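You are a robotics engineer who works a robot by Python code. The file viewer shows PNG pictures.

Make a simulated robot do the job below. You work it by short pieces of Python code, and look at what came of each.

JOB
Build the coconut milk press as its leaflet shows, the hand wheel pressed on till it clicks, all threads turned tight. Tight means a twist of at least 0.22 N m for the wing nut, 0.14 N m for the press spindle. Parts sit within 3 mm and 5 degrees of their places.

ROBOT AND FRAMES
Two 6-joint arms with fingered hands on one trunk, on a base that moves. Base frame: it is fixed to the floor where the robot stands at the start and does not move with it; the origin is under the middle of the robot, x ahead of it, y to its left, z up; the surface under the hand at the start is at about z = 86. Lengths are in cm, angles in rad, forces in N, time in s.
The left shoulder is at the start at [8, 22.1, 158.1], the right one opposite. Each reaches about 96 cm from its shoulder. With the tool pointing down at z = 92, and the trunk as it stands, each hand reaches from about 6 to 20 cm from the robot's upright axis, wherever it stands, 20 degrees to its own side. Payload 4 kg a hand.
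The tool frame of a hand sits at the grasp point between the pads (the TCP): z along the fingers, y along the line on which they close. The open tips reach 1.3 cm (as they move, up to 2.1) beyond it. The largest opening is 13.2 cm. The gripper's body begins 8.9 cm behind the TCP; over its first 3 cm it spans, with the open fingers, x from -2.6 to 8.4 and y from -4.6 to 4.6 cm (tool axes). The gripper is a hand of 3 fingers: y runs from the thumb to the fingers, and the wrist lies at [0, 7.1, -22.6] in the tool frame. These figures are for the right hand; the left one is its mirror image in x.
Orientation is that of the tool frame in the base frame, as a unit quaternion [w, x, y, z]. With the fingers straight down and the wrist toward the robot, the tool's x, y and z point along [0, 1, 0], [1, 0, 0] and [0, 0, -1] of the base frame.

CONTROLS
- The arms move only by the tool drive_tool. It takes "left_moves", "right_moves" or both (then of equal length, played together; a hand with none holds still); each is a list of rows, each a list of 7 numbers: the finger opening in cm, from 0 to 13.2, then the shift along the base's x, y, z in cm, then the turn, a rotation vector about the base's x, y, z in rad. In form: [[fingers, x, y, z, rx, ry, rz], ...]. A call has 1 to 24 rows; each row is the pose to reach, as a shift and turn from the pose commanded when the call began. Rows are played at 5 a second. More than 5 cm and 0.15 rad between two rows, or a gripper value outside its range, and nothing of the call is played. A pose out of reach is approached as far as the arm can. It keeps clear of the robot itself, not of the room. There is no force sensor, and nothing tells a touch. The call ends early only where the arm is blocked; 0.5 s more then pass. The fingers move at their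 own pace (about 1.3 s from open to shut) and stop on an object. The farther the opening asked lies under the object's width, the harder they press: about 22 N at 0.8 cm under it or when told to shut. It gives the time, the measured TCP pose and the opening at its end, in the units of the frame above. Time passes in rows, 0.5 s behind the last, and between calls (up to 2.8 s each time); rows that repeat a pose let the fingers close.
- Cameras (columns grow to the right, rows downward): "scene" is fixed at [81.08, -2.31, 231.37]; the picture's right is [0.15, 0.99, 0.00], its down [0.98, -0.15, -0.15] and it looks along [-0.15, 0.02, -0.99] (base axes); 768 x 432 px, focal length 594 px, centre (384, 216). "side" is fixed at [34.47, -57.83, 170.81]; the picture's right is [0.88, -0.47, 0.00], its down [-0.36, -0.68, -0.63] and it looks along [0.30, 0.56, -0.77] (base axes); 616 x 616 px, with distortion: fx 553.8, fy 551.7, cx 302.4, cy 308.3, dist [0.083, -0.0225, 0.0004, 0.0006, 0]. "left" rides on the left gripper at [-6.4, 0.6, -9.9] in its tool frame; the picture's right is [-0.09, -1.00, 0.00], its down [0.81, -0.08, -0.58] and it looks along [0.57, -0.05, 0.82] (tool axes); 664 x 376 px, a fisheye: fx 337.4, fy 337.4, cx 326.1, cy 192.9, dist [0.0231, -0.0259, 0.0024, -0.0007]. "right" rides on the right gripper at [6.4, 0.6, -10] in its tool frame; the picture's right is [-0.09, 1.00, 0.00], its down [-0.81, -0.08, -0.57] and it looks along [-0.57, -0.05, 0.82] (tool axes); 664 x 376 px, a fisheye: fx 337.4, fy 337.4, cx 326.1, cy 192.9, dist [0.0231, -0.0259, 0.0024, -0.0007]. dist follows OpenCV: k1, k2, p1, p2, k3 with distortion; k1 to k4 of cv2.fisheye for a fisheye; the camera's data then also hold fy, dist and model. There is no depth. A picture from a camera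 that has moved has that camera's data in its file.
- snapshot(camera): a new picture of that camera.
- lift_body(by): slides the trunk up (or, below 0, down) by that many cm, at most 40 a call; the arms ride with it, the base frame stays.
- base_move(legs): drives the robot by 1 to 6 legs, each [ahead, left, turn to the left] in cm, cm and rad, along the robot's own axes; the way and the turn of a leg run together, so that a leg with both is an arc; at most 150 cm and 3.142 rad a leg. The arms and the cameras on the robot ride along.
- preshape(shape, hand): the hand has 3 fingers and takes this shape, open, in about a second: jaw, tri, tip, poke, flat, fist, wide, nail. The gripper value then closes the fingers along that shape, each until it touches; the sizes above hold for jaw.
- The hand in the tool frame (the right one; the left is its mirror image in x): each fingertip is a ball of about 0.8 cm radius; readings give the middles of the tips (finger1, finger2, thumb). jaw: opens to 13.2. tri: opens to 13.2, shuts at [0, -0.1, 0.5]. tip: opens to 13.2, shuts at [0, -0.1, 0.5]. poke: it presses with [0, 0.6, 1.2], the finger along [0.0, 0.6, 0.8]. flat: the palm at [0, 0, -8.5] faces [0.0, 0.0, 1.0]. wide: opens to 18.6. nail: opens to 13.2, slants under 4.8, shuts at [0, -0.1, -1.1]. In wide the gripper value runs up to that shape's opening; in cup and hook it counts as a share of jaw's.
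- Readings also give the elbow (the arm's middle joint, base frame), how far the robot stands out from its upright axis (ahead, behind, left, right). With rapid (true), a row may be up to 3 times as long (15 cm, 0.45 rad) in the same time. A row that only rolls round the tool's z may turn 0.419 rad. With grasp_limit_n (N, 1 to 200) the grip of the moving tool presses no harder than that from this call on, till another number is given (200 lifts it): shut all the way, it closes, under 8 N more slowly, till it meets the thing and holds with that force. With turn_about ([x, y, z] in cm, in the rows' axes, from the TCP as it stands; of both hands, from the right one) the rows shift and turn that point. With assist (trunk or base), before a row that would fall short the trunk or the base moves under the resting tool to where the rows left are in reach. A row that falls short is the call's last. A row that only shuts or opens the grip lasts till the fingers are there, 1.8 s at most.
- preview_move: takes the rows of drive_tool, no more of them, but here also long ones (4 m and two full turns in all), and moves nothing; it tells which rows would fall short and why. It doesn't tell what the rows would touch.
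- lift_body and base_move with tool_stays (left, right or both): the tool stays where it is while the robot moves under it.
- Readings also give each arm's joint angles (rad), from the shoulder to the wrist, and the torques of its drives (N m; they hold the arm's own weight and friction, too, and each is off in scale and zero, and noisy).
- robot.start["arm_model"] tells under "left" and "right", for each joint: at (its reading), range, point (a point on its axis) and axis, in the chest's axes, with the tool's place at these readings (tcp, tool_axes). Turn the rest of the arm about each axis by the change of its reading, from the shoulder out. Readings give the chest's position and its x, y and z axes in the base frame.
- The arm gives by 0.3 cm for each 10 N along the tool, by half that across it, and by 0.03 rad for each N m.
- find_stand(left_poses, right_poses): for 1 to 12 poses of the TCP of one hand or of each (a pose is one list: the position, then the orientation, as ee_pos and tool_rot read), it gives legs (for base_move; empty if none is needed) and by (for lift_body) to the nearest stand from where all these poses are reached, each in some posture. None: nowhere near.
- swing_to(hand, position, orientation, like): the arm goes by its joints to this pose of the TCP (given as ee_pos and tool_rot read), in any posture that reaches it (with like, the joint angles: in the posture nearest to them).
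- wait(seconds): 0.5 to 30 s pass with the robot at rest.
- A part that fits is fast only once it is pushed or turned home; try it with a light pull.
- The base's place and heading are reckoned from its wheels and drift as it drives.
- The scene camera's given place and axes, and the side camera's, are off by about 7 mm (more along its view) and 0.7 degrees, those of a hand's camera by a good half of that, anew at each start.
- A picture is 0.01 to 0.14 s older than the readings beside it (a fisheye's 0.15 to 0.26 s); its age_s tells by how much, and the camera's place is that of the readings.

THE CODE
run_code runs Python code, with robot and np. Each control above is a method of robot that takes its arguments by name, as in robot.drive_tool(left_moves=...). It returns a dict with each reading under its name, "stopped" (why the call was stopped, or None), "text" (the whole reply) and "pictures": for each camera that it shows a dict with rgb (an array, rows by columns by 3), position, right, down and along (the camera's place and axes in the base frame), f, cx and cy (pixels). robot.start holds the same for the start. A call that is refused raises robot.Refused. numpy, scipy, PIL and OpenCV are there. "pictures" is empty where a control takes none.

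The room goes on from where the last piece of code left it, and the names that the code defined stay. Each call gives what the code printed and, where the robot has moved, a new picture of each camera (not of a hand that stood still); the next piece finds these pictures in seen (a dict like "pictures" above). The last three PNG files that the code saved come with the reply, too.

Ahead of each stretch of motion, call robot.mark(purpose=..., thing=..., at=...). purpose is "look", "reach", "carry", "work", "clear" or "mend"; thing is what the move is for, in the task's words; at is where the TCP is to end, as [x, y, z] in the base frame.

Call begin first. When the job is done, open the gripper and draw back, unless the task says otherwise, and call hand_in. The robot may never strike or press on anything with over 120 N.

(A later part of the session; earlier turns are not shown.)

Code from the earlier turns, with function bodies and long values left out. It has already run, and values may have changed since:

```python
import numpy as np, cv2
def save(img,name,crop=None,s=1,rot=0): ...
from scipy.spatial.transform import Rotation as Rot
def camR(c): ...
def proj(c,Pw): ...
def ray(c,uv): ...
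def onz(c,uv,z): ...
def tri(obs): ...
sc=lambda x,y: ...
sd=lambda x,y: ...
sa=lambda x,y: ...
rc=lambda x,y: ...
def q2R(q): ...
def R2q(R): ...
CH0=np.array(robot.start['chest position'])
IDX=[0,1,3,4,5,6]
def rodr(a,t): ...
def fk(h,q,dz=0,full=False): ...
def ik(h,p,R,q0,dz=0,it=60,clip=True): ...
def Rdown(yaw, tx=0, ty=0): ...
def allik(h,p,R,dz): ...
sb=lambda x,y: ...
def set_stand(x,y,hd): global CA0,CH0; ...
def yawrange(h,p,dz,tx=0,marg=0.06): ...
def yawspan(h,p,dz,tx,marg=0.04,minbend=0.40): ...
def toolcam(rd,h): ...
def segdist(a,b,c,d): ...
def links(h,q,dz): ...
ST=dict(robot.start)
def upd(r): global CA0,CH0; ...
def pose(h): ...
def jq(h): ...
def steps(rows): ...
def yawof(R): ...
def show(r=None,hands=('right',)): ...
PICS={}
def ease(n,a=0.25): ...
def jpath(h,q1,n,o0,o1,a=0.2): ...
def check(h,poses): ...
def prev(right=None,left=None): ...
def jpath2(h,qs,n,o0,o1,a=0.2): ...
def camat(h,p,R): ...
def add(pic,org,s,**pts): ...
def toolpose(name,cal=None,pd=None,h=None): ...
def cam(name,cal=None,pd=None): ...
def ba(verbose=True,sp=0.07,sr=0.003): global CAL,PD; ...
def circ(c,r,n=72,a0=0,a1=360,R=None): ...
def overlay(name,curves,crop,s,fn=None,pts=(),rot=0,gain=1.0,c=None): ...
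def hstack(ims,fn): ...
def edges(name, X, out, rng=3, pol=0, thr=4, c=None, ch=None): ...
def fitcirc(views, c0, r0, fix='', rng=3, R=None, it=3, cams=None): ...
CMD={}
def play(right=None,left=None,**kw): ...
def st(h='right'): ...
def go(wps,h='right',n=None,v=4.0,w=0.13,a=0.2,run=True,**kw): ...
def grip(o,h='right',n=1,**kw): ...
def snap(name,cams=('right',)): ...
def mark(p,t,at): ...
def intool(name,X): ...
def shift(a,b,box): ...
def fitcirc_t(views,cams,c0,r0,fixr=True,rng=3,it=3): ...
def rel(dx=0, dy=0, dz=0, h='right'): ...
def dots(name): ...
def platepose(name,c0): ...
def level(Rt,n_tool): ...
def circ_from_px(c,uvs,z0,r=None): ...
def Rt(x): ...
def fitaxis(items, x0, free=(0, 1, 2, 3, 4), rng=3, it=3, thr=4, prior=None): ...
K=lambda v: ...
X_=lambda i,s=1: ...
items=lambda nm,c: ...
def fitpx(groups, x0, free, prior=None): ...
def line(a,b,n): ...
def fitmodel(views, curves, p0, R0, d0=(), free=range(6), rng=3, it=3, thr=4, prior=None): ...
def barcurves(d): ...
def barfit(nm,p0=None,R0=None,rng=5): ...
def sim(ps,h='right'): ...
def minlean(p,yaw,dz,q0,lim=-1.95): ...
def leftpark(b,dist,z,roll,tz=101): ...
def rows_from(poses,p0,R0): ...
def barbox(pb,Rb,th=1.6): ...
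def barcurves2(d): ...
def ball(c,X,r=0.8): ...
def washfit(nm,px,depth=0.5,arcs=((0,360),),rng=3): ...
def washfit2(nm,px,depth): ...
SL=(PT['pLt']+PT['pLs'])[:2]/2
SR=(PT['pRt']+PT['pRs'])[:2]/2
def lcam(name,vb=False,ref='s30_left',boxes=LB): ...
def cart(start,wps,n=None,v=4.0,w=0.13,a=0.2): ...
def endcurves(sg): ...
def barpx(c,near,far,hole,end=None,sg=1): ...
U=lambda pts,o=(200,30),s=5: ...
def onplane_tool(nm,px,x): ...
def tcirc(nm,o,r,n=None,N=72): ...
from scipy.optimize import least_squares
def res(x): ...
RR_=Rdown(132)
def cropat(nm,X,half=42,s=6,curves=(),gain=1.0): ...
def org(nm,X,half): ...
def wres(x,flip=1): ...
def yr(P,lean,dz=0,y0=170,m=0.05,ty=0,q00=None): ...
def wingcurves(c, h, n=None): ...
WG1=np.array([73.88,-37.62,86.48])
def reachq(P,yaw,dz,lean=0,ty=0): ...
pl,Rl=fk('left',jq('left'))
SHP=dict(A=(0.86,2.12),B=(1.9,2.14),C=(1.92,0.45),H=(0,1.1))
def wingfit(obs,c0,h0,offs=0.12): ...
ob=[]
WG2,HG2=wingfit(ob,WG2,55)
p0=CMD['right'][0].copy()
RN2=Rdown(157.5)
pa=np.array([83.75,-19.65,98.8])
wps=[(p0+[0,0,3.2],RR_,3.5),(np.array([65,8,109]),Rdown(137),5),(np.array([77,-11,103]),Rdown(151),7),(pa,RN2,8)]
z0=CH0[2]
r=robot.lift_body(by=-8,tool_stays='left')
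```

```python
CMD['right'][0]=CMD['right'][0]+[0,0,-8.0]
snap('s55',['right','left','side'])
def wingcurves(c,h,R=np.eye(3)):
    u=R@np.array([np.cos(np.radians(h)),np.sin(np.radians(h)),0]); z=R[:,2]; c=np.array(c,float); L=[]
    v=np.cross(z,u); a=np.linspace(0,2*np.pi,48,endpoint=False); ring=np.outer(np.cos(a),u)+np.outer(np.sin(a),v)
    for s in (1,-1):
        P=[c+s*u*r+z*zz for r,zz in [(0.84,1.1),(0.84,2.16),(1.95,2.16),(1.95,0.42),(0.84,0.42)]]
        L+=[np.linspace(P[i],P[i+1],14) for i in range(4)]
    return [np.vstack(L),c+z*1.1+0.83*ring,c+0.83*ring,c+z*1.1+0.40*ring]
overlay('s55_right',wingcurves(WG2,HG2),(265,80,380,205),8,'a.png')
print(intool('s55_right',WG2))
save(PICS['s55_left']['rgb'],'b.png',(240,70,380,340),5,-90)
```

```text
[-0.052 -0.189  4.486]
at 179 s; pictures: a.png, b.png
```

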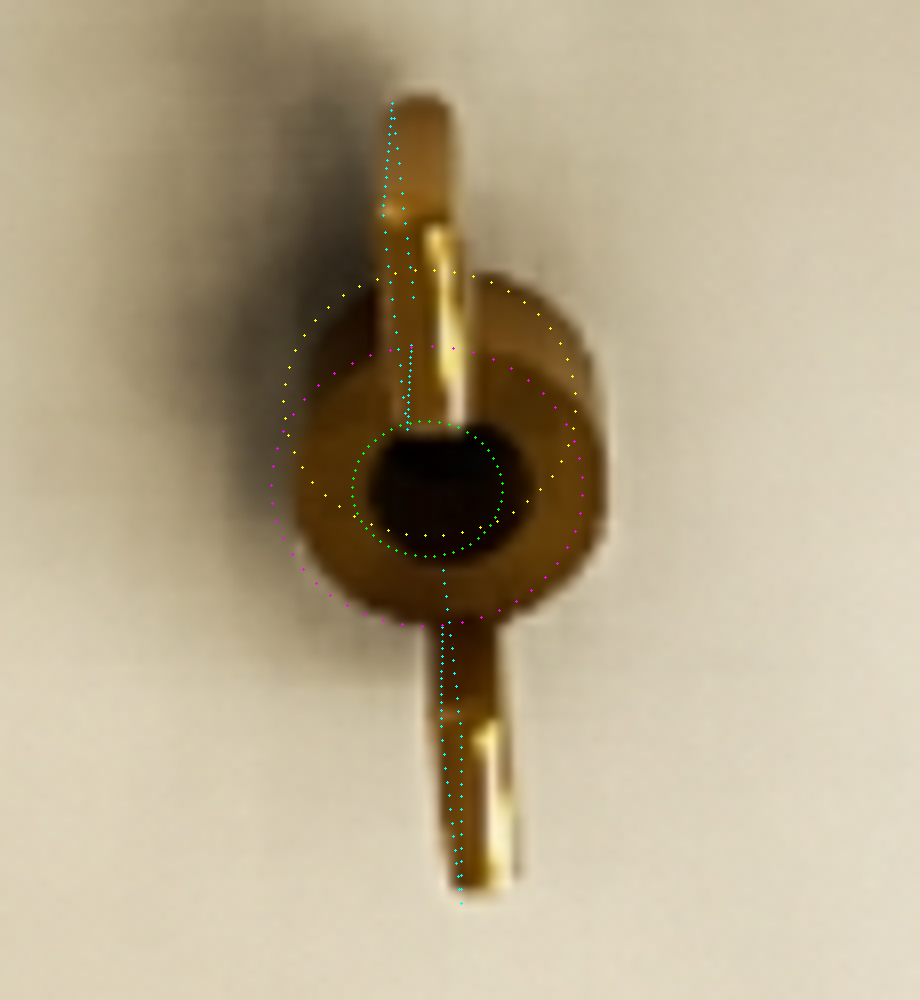

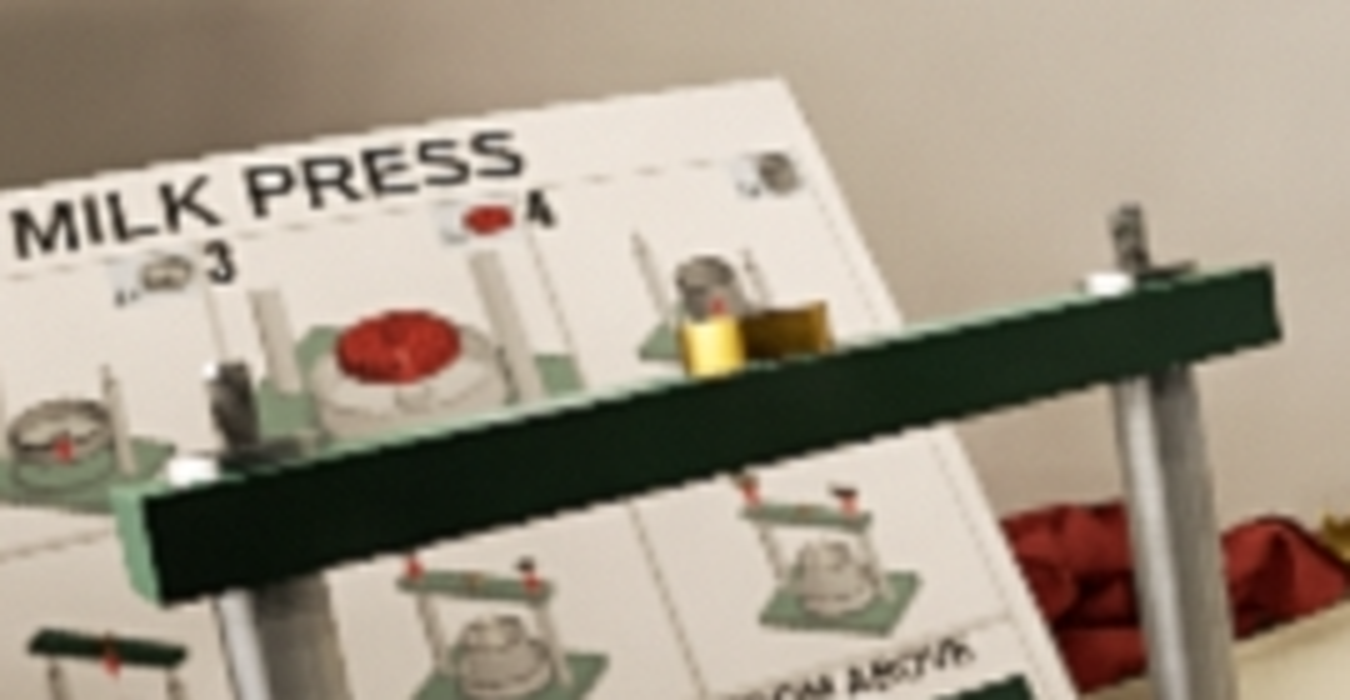

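```python
p0=CMD['right'][0].copy(); pg=rel(-0.02,-0.28,-2.98)
fr=[0.1,0.25,0.4,0.52,0.63,0.75,0.87,0.96,1.0]
mark('reach','wing nut',pg)
r=play(right=[(np.r_[p0[:2]+(pg-p0)[:2]*min(1,f*1.6),p0[2]+(pg-p0)[2]*f],RN2,3.0) for f in fr]); st(); print(ST['right_fingertips'],ST['right_joint torques'])
```

```text
t 181.8 right [ 84.1  -19.92  87.8 ] yaw 157.4 err [ 0.08 -0.18 -0.02] [ 3.  2. -2.] open 2.92 q [ 0.14  0.65  0.68 -0.43 -0.72 -2.46] chest 150.25
[[1.24, 2.26, 0.54], [-1.18, 2.15, 0.46], [0.02, -2.33, 0.39]] [-0.69, 21.63, -0.41, 8.12, -0.26, 0.23, 0.06]
at 182 s; pictures: scene, right, side
```

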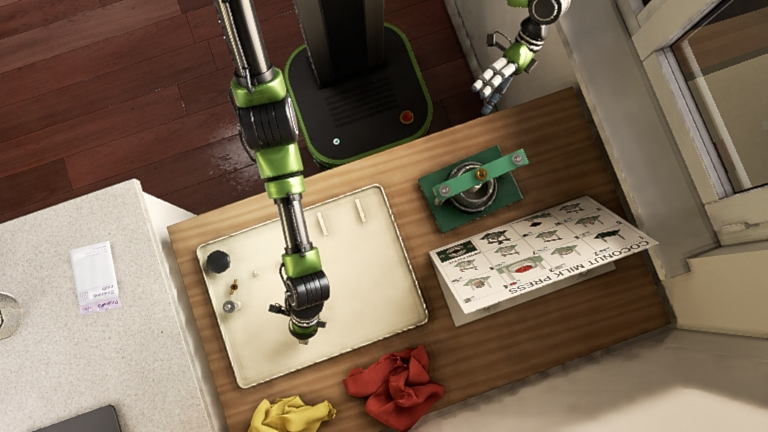

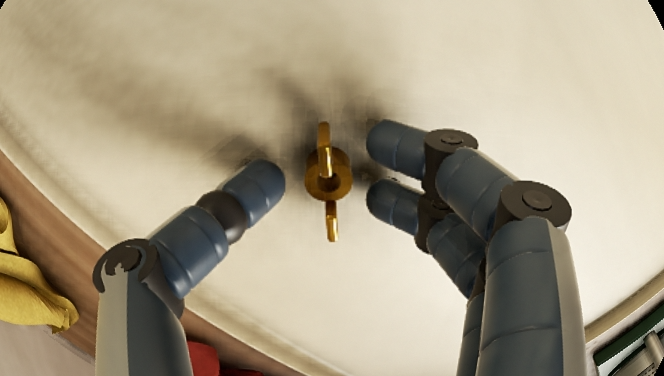

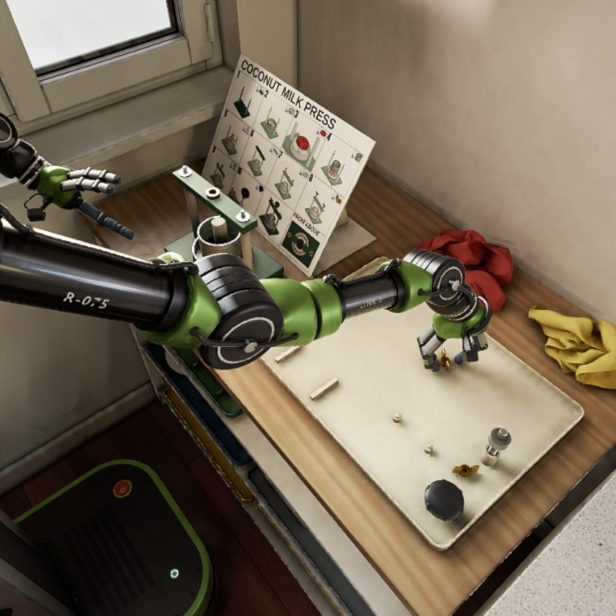

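```python
snap('s56',['right'])
def nutT(nm,o,ang=0,n=(0,0,0)):
    # the nut with its underside at tool point o, wings along the tool's x turned by ang
    p,R=toolpose(nm); Rn=R@Rot.from_rotvec(n).as_matrix()@np.diag([1,-1,-1.])
    return wingcurves(p+R@np.array(o),ang,Rn)
overlay('s56_right',nutT('s56_right',(-0.05,0.22,1.5)),(250,105,410,265),6,'a.png',gain=1.2)
```

```text
at 182 s; pictures: a.png
```

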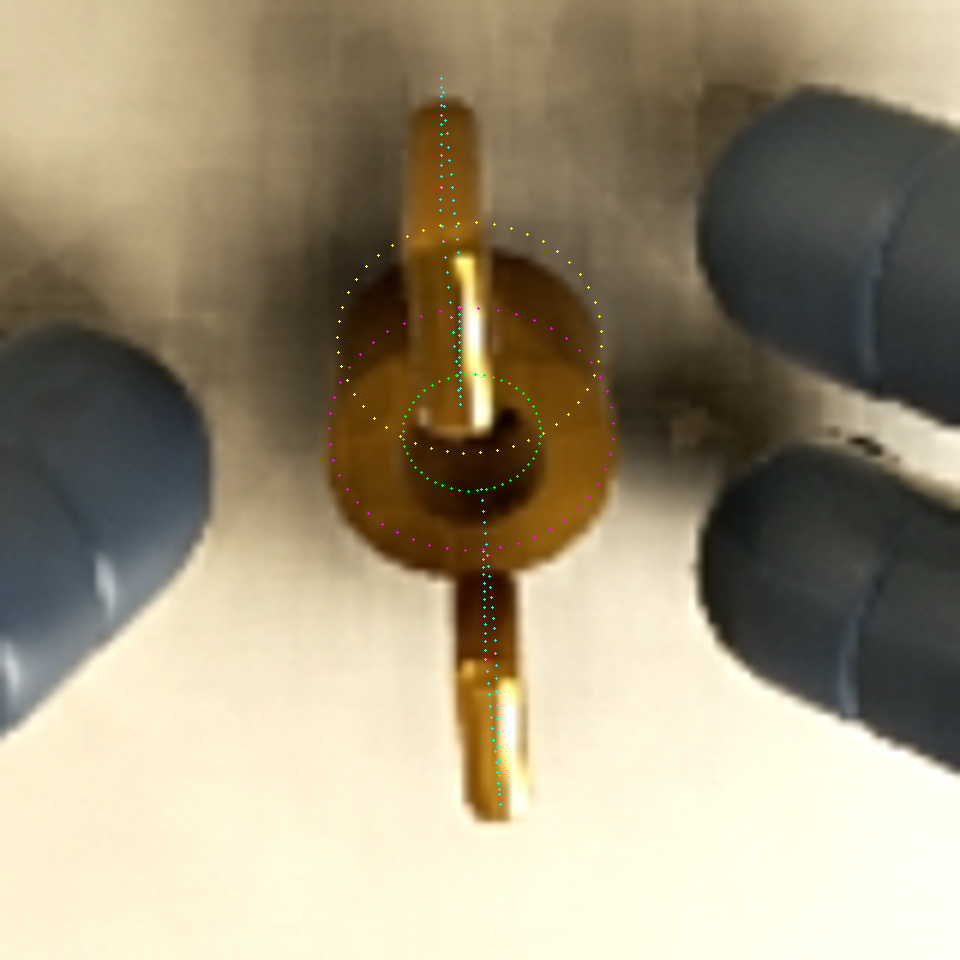

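```python
grip(0,n=2,grasp_limit_n=14)
p=CMD['right'][0].copy()
mark('carry','wing nut',[SL[0],SL[1],108.2])
r=play(right=[(p+[0,0,0.7],RN2,0),(p+[0,0,1.8],RN2,0),(p+[0,0,3.2],RN2,0)]); st(); print(ST['right_fingertips'],ST['right_joint torques'])
```

```text
t 183.4 right [ 84.09 -19.92  87.83] yaw 157.4 err [ 0.07 -0.18  0.01] [ 3.  2. -2.] open 0.56 q [ 0.14  0.65  0.68 -0.43 -0.72 -2.46] chest 150.25
tips [[1.18, 0.94, 0.48], [-1.28, 1.2, 0.57], [0.0, -1.08, 0.37]]
t 184.6 right [ 84.03 -19.79  91.  ] yaw 157.4 err [ 0.01 -0.05 -0.02] [ 2.  1. -2.] open 0.56 q [ 0.14  0.6   0.85 -0.38 -0.84 -2.53] chest 150.25
[[1.18, 0.94, 0.48], [-1.28, 1.2, 0.57], [0.0, -1.08, 0.37]] [-0.54, 21.26, 0.02, 8.17, -0.27, 0.26, -0.01]
at 185 s; pictures: scene, right, side
```

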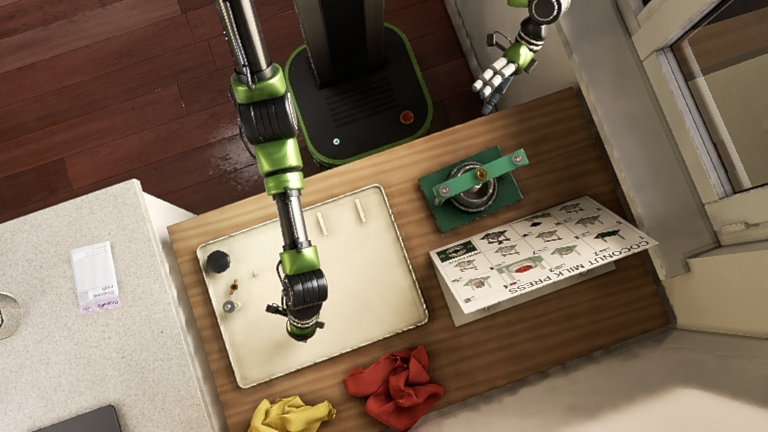

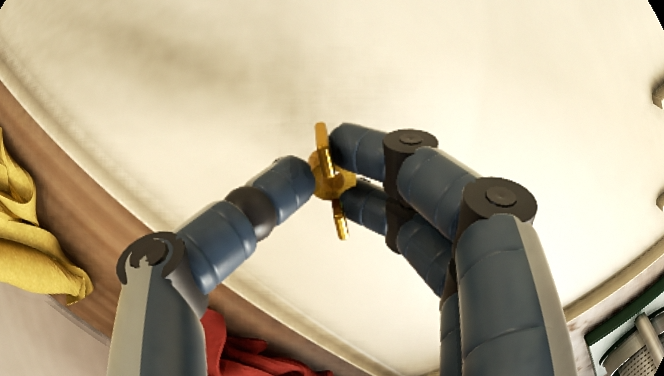

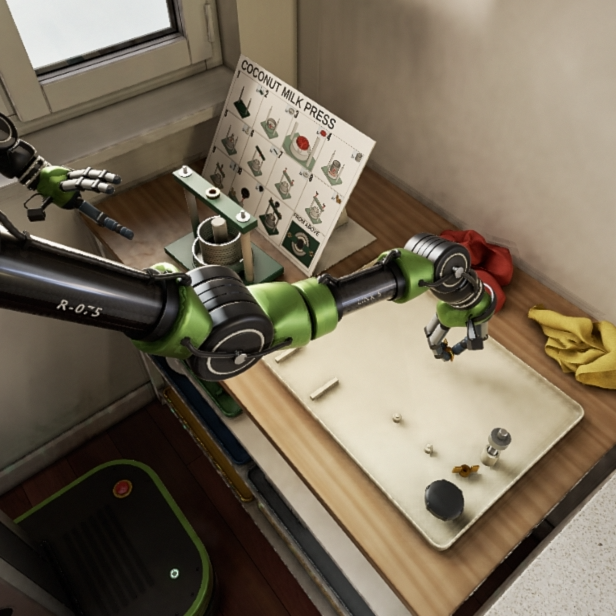

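```python
snap('s57',['right','side'])
overlay('s57_right',nutT('s57_right',(-0.16,0.22,1.37)),(250,105,410,265),6,'a.png',gain=1.2)
```

```text
at 185 s; pictures: a.png
```

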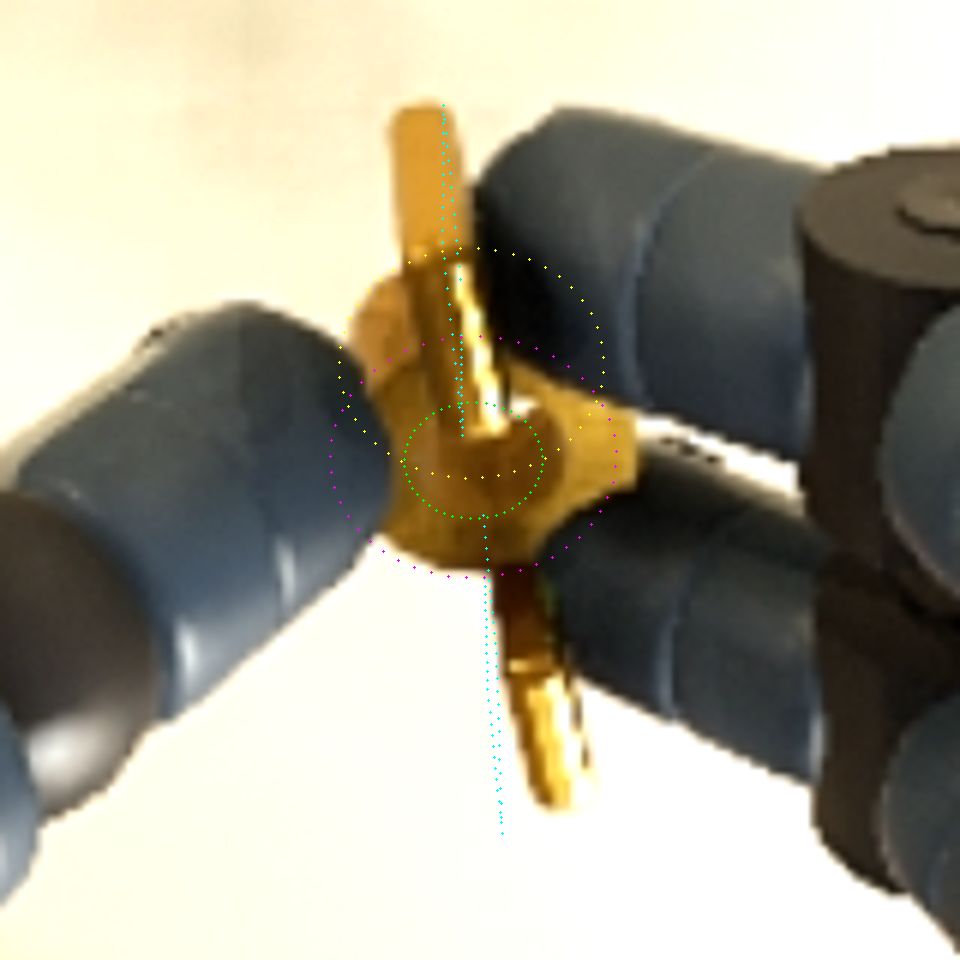

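```python
KEYS=[(1,'C'),(1,'B'),(1,'A'),(-1,'A'),(-1,'B'),(0,'H')]
def nutpts(nm,x):
    p,R=toolpose(nm); Rn=Rot.from_rotvec([x[4],x[5],0]).as_matrix()@np.diag([1,-1,-1.])@Rot.from_euler('z',x[3]).as_matrix()
    P=np.array([[s*SHP[k][0],0,SHP[k][1]] for s,k in KEYS]); return proj(cam(nm),p+(x[:3]+P@Rn.T)@R.T)
ref=np.array([(443,103),(447,245),(455,432),(487,668),(497,815),(475,462)])/6+[250,105]
f0=least_squares(lambda y:(nutpts('s56_right',np.r_[y[0],y[1],1.37,y[2],0,0])-ref).ravel(),[-0.16,0.22,0]); print(f0.x,f0.fun.round(1))
NB=ref-nutpts('s56_right',np.r_[f0.x[:2],1.37,f0.x[2],0,0])
def nutfit(nm,px,z0=1.37):
    f=least_squares(lambda x:np.r_[(nutpts(nm,x)+NB-px).ravel(),(x[2]-z0)/0.1*0.5,x[5]/0.05*0.5],[-0.16,0.22,z0,0,0,0]); x=f.x
    print(nm,'base in tool',x[:3],'ang %.1f tilt x %.1f y %.1f'%tuple(np.degrees(x[3:])),'rms %.2f'%np.sqrt((f.fun**2).mean())); return x
xn=nutfit('s57_right',np.array([(422,108),(437,258),(482,432),(530,665),(562,803),(493,458)])/6+[250,105])
overlay('s57_right',nutT('s57_right',xn[:3],np.degrees(xn[3]),(xn[4],xn[5],0)),(250,105,410,265),6,'a.png',gain=1.2)
print(yr(np.array([*SL[:2],107.3]),0),yr(np.array([*SR[:2],107.3]),0))
```

```text
[-0.12   0.214 -0.005] [ 0.1  0.5 -0.6 -0.4  1.  -1.7 -0.2  2.4  0.2  0.8 -0.5 -1. ]
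s57_right base in tool [-0.103  0.267  1.396] ang 5.9 tilt x 3.3 y 1.3 rms 0.63
[119, 224] [131, 209]
at 185 s; pictures: a.png
```

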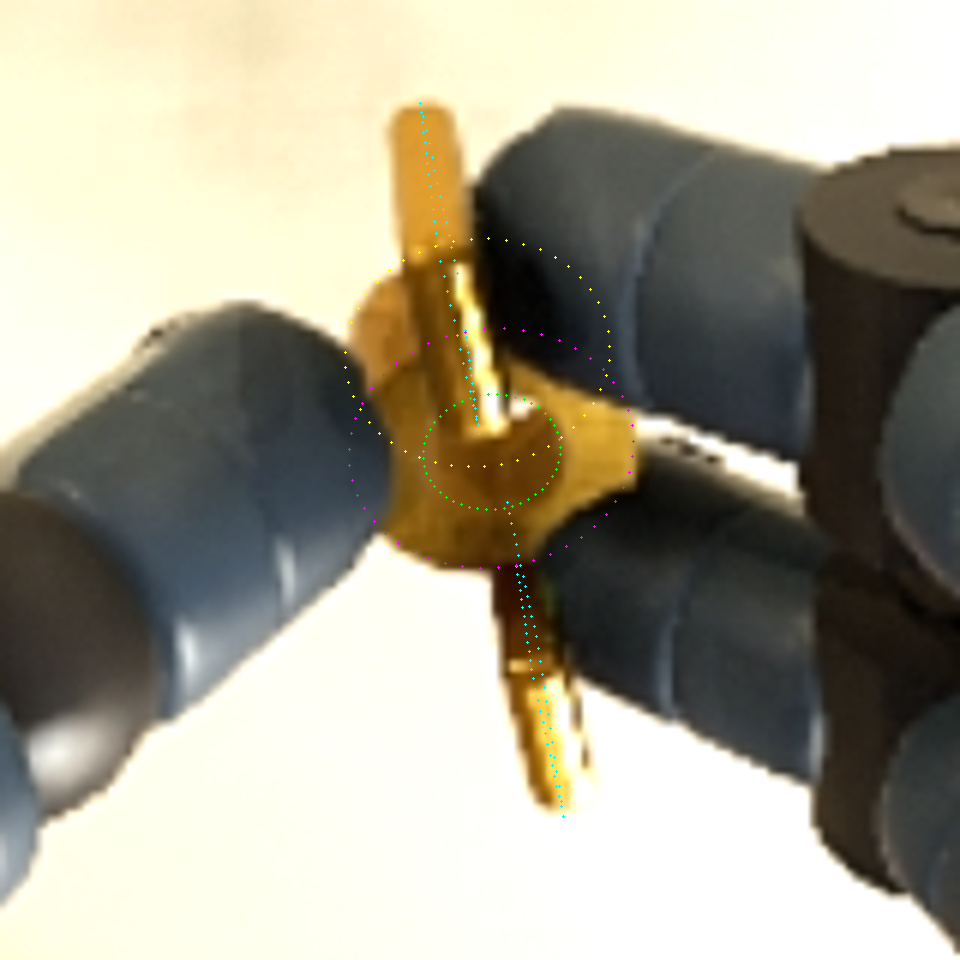

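```python
SLc=np.array([56.26,31.56,105.87]); SRc=np.array([60.78,14.64,105.87])
ON=np.array([-0.11,0.27,1.40]); LEAN=-3.0
def npose(S,yaw,dz,o=0,on=None,lean=None):
    R=Rdown(yaw,LEAN if lean is None else lean); return (S+[0,0,dz]-R@(ON if on is None else on),R,o)
Rt_=Rdown(220,LEAN); print('nut axis',Rt_@Rot.from_rotvec([xn[4],xn[5],0]).as_matrix()[:,2])
p=CMD['right'][0].copy()
wps=[(p+[-2,2,6],Rdown(160),0),(np.array([70,-3,108]),Rdown(180,-1),0),(np.array([60,18,113]),Rdown(203,-2),0),(np.array([57,29.5,112]),Rdown(218,LEAN),0),npose(SLc,220,1.6)+(0.5,)]
ps=go(wps,run=False); print(len(ps)); print(sim(ps)[::3].round(2))
```

```text
nut axis [ 0.019 -0.014 -1.   ]
23
[[ 0.14  0.59  0.88 -0.37 -0.86 -2.54  0.01]
 [ 0.11  0.5   1.19 -0.31 -1.07 -2.65  0.  ]
 [-0.02  0.38  1.59 -0.24 -1.33 -2.79  0.  ]
 [-0.21  0.33  1.81 -0.23 -1.5  -2.83  0.  ]
 [-0.43  0.37  1.86 -0.24 -1.6  -2.83  0.  ]
 [-0.63  0.47  1.74 -0.24 -1.59 -2.83  0.  ]
 [-0.77  0.62  1.45 -0.17 -1.45 -2.89  0.  ]
 [-0.79  0.62  1.36 -0.17 -1.36 -2.88  0.01]]
at 185 s; pictures: none, as the robot has not moved
```

```python
mark('carry','wing nut',wps[-1][0])
r=go(wps); print(ST['right_fingertips'],ST['right_joint torques'])
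```

```text
t 190.5 right [ 56.69  31.79 108.92] yaw -140.6 err [0.1  0.09 0.07] [ -0.   6. -10.] open 0.54 q [-0.78  0.62  1.35 -0.17 -1.35 -2.87] chest 150.31
[[1.18, 0.94, 0.48], [-1.27, 1.07, 0.59], [-0.09, -1.21, 0.39]] [-1.28, 21.4, -0.09, 8.0, -0.23, 0.42, -0.04]
at 190 s; pictures: scene, right, side
```

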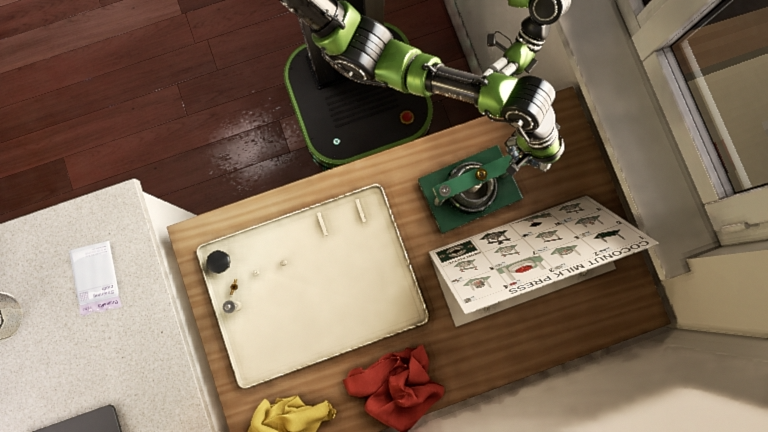

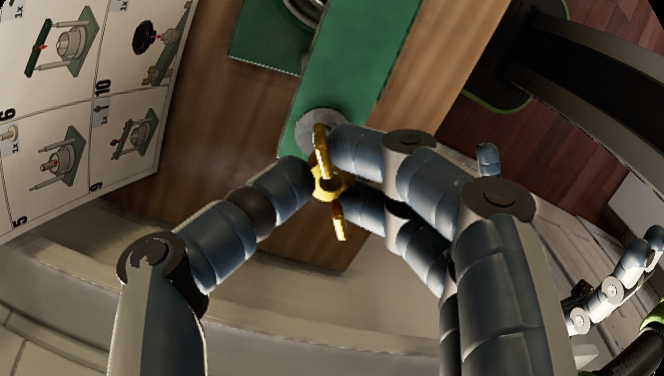

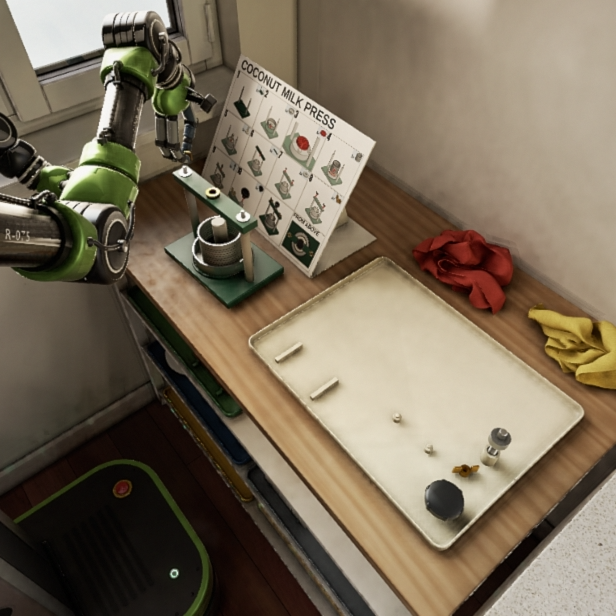

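```python
snap('s58',['right','left'])
nm='s58_right'; p,R=toolpose(nm); B=p+R@ON
S=B-[0,0,1.6]
overlay(nm,nutT(nm,xn[:3],np.degrees(xn[3]),(xn[4],xn[5],0))[:1]+[circ(S,0.38),circ(S-[0,0,1.33],0.45),circ(S-[0,0,1.33],1.243)],(260,85,400,250),6,'a.png',gain=1.3)
save(PICS['s58_left']['rgb'],'b.png',(240,235,350,345),9,-90)
```

```text
at 190 s; pictures: a.png, b.png
```

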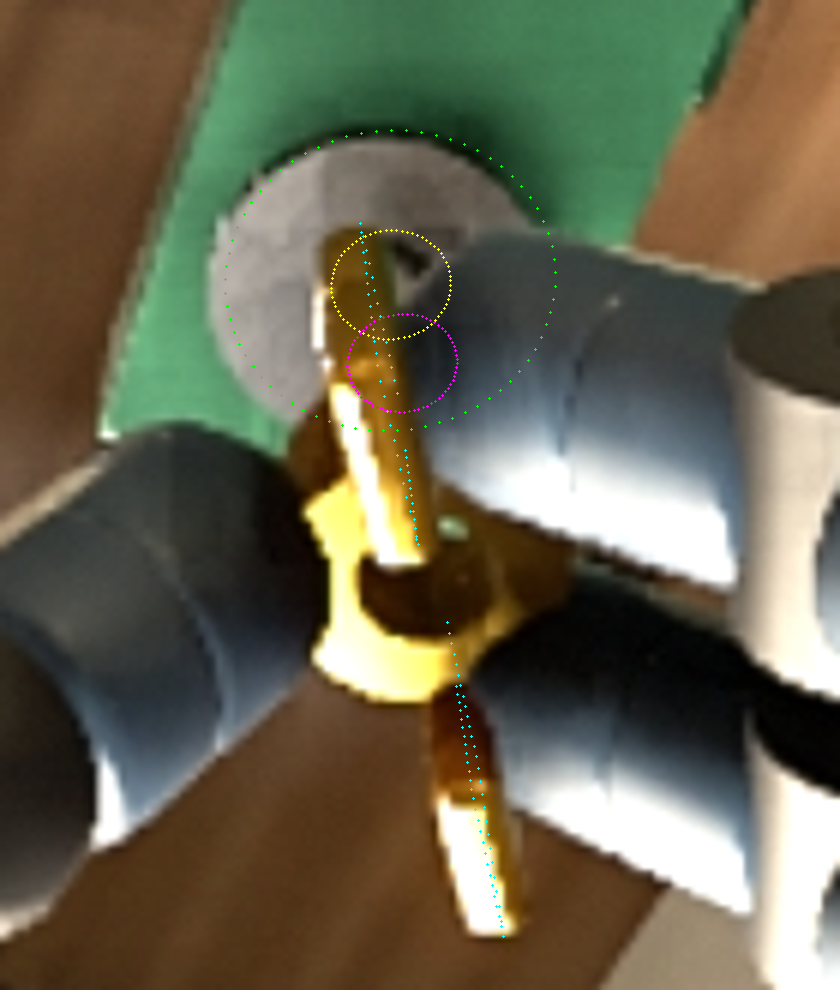

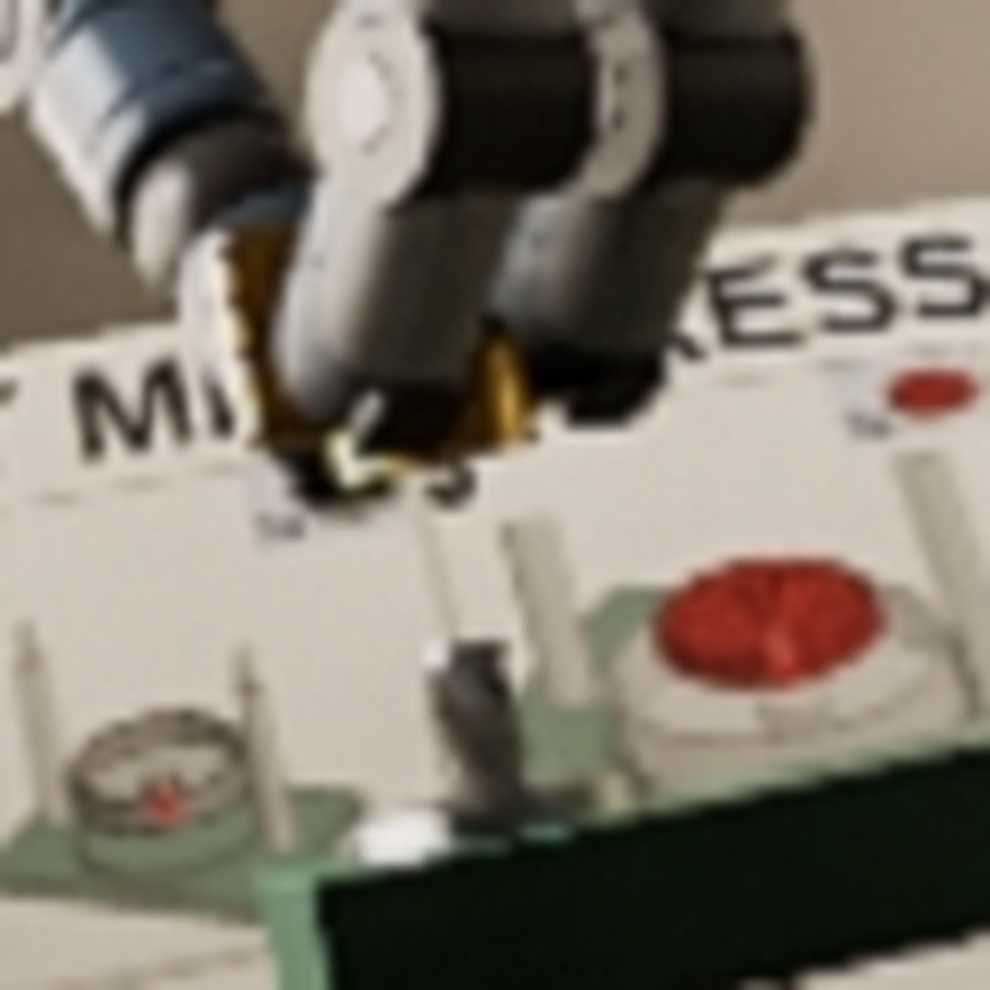

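```python
cl=lcam('s58_left'); print(cl['position'],cl['along'])
S0=np.array([SL[0],SL[1],105.95])
Rn=R@Rot.from_rotvec([xn[4],xn[5],0]).as_matrix()@np.diag([1,-1,-1.])
overlay('s58_left',[circ(S0,0.38),circ(S0-[0,0,1.33],1.243)]+wingcurves(B,np.degrees(xn[3]),Rn)[:3],(255,255,335,325),13,'b.png',rot=-90,c=cl,gain=1.3)
print(B,S0)
```

```text
(c, near, far, hole, end=None, sg=1)
[ 30.93   29.966 105.689] [ 0.972 -0.217 -0.086]
[ 56.347  31.657 107.538] [ 56.353  31.671 105.95 ]
at 190 s; pictures: b.png
```

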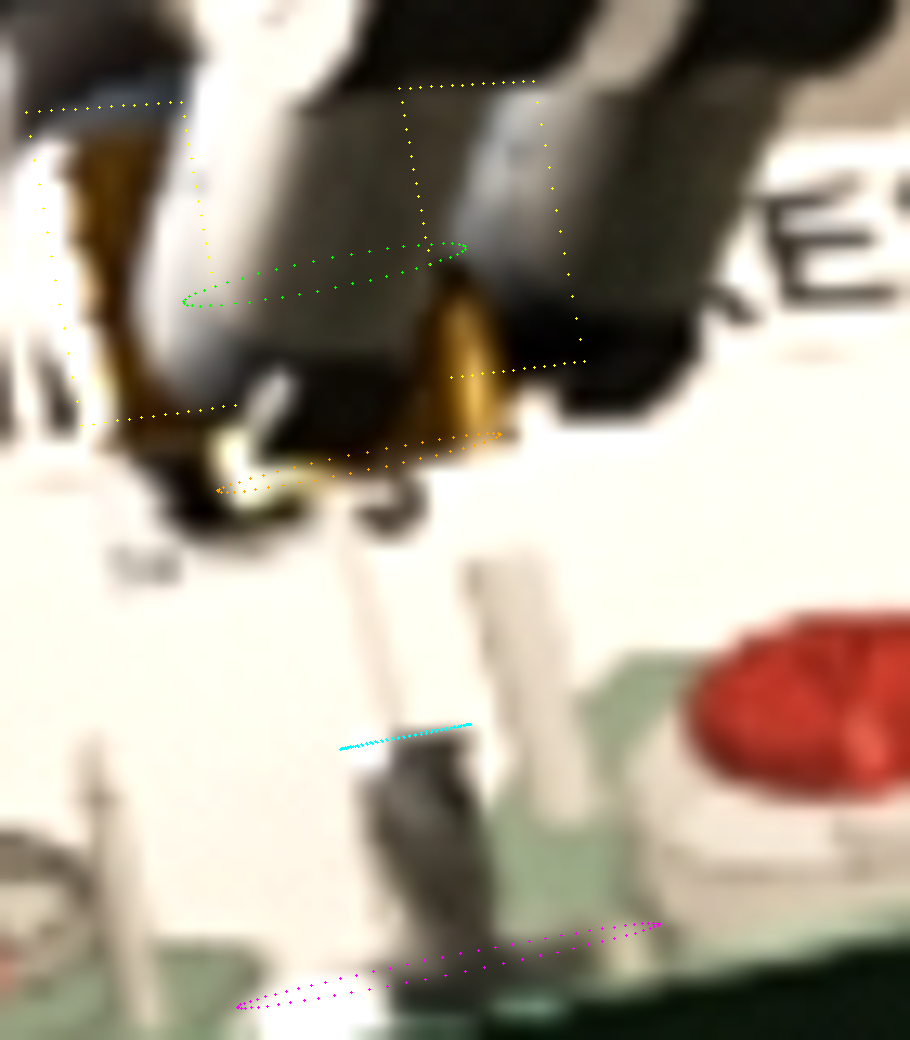

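```python
def SLy(yaw): return SLc+np.array([0.12,0.075,0])*max(0,(yaw-172)/48)
r=go([npose(SLy(220),220,0.2)],n=4); print(ST['right_joint torques'])
```

```text
t 191.7 right [ 56.76  31.75 107.48] yaw -140.6 err [ 0.05 -0.02  0.03] [ -0.   6. -10.] open 0.53 q [-0.78  0.61  1.32 -0.17 -1.32 -2.87] chest 150.31
[-0.81, 20.71, -0.42, 8.66, -0.27, 0.41, 0.03]
at 192 s; pictures: scene, right, side
```

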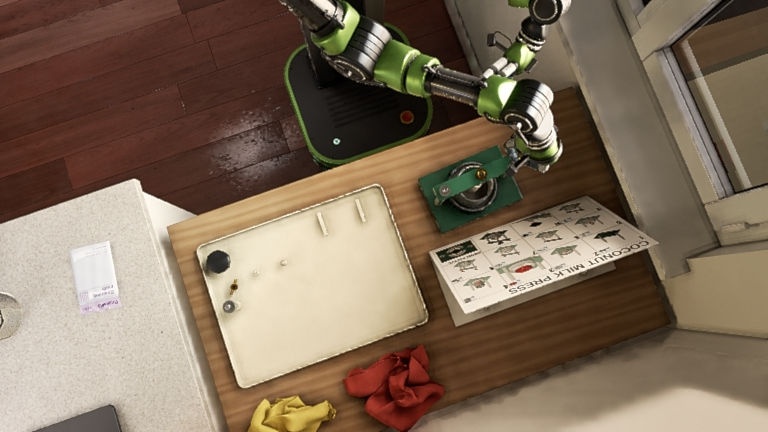

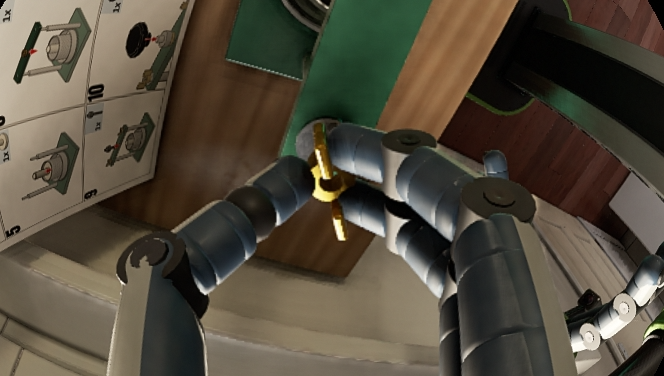

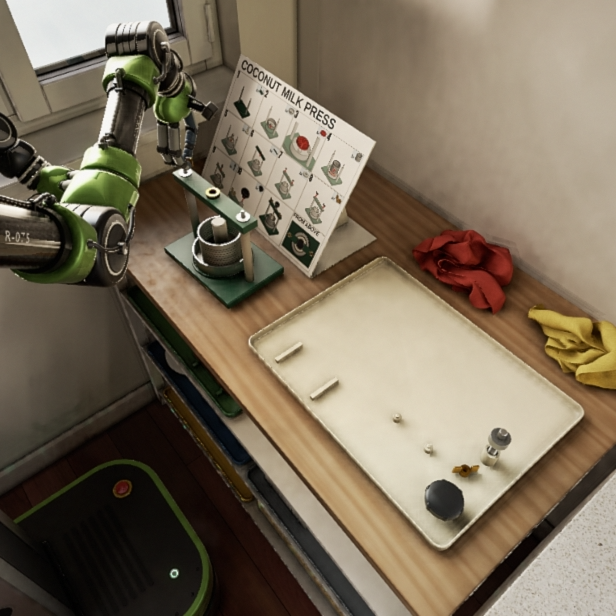

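```python
snap('s59',['right','left'])
def nutviews(k,gap,S0=S0,crop=(255,255,335,325),s=13):
    nm=k+'_right'; p,R=toolpose(nm); B=p+R@ON; S=B-[0,0,gap]
    overlay(nm,nutT(nm,xn[:3],np.degrees(xn[3]),(xn[4],xn[5],0))[:1]+[circ(S,0.38),circ(S-[0,0,1.33],0.45),circ(S-[0,0,1.33],1.243)],(260,100,400,250),6,'a.png',gain=1.3)
    cl=lcam(k+'_left'); Rn=R@Rot.from_rotvec([xn[4],xn[5],0]).as_matrix()@np.diag([1,-1,-1.])
    overlay(k+'_left',[circ(S0,0.38),circ(S0-[0,0,1.33],1.243)]+wingcurves(B,np.degrees(xn[3]),Rn)[:3],crop,s,'b.png',rot=-90,c=cl,gain=1.1); print('nut base',B)
nutviews('s59',0.2)
```

```text
nut base [ 56.417  31.617 106.098]
at 192 s; pictures: a.png, b.png
```

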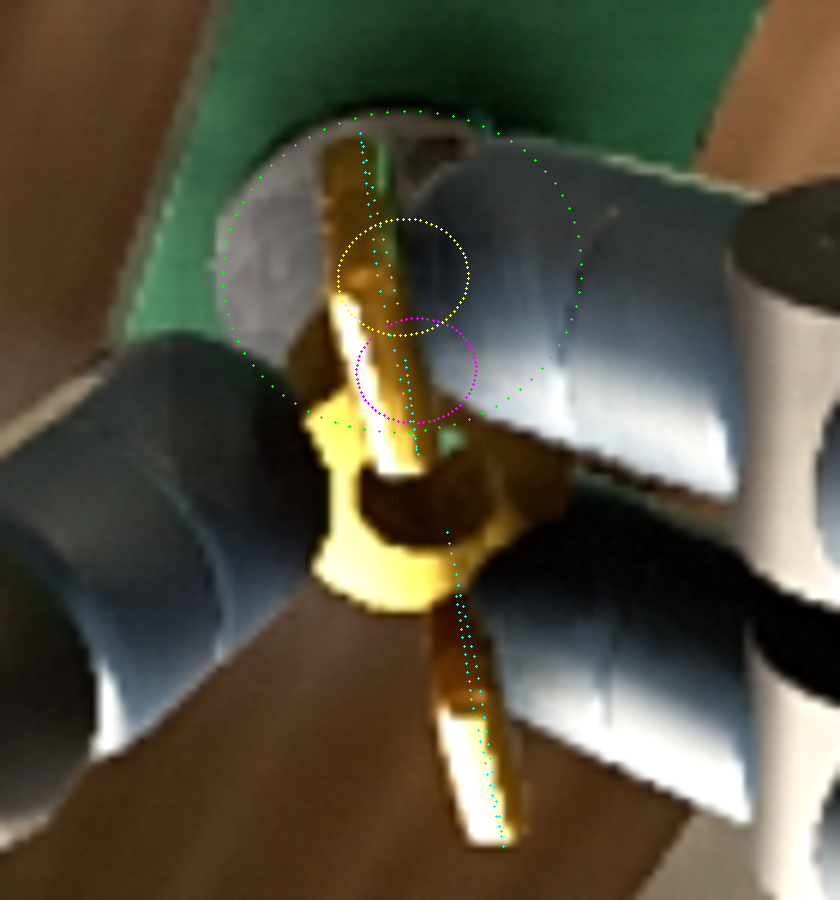

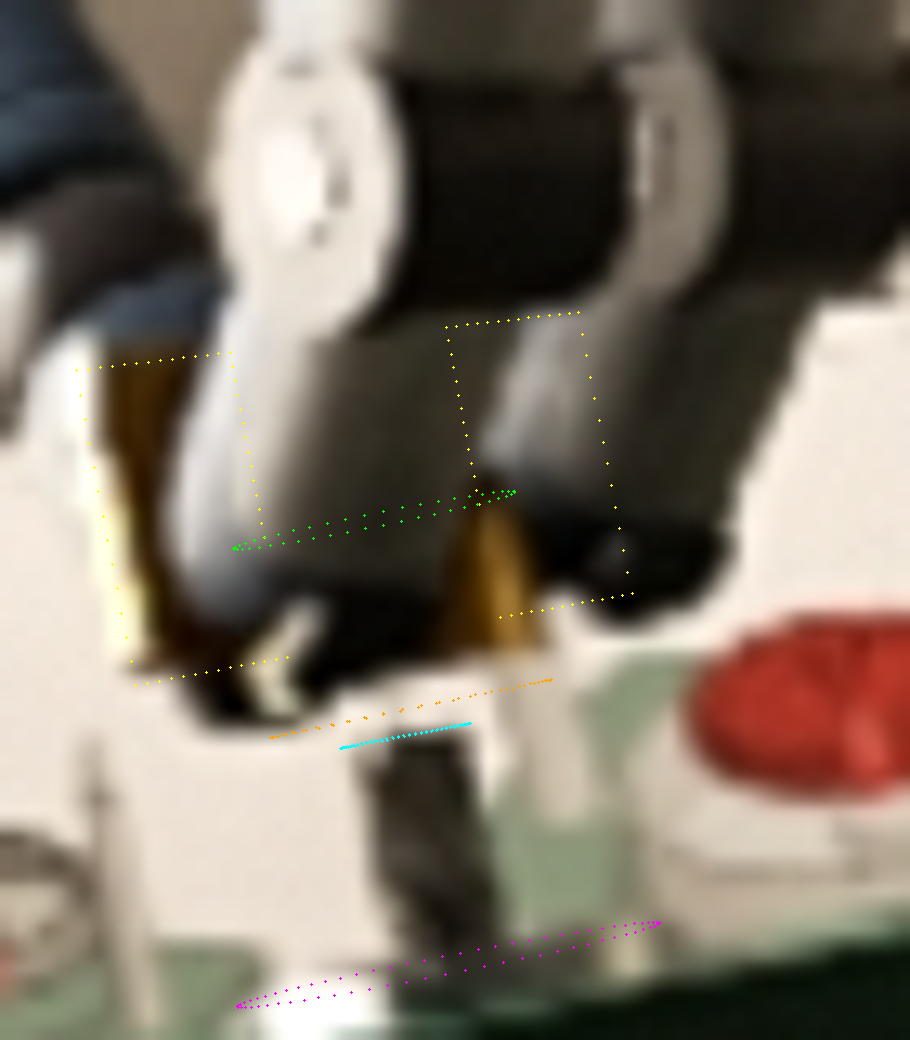

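```python
SLc0=SLc.copy(); SLc[2]=105.72; SRc[2]=105.72
corr=Rdown(220)@np.array([0,-0.04,0])
def SLy(yaw): return SLc+(np.array([0.12,0.075,0])+corr)*max(0,(yaw-172)/48)
mark('carry','wing nut',npose(SLy(220),220,-0.35)[0])
r=go([npose(SLy(220),220,-0.35)],n=4); print(ST['right_joint torques'],ST['right_fingertips'])
```

```text
t 193.1 right [ 56.78  31.77 106.93] yaw -140.6 err [ 0.04 -0.03  0.18] [  1.   8. -10.] open 0.53 q [-0.78  0.61  1.31 -0.17 -1.3  -2.86] chest 150.31
[0.85, 21.0, 0.15, 9.05, -0.33, 0.33, -0.24] [[1.18, 0.94, 0.48], [-1.27, 1.07, 0.59], [-0.09, -1.21, 0.39]]
at 193 s; pictures: scene, right, side
```

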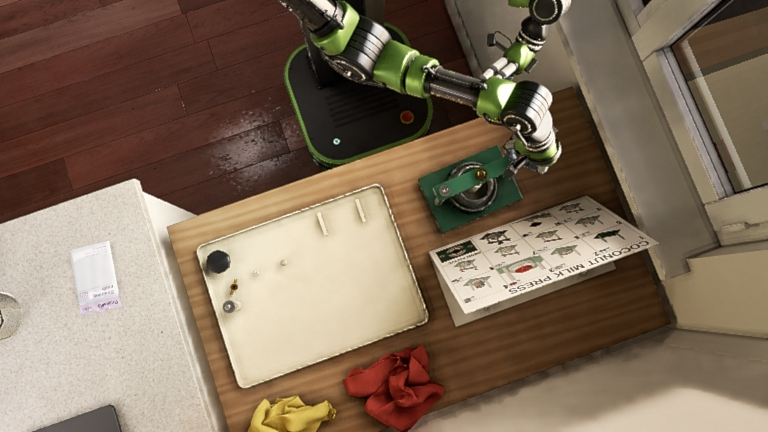

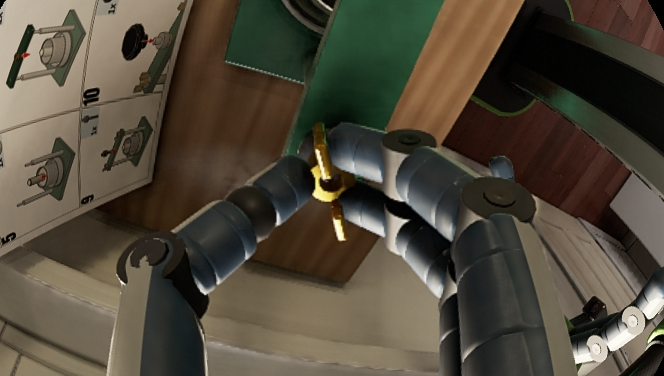

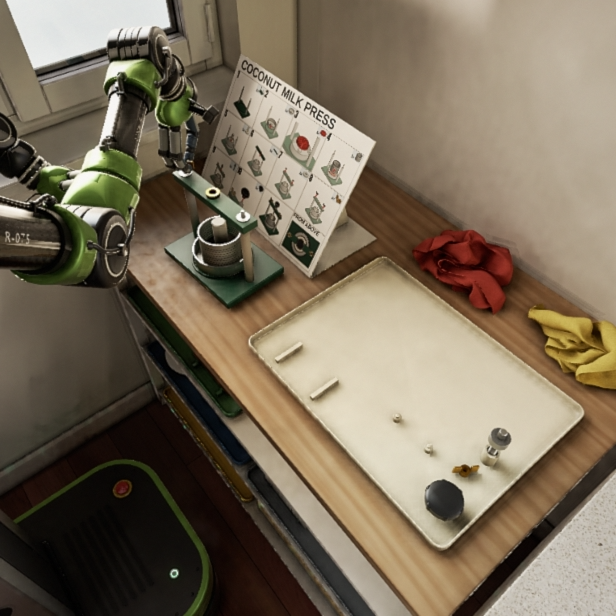

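```python
snap('s60',['right','left']); nutviews('s60',-0.35)
```

```text
nut base [ 56.434  31.638 105.549]
at 193 s; pictures: a.png, b.png
```

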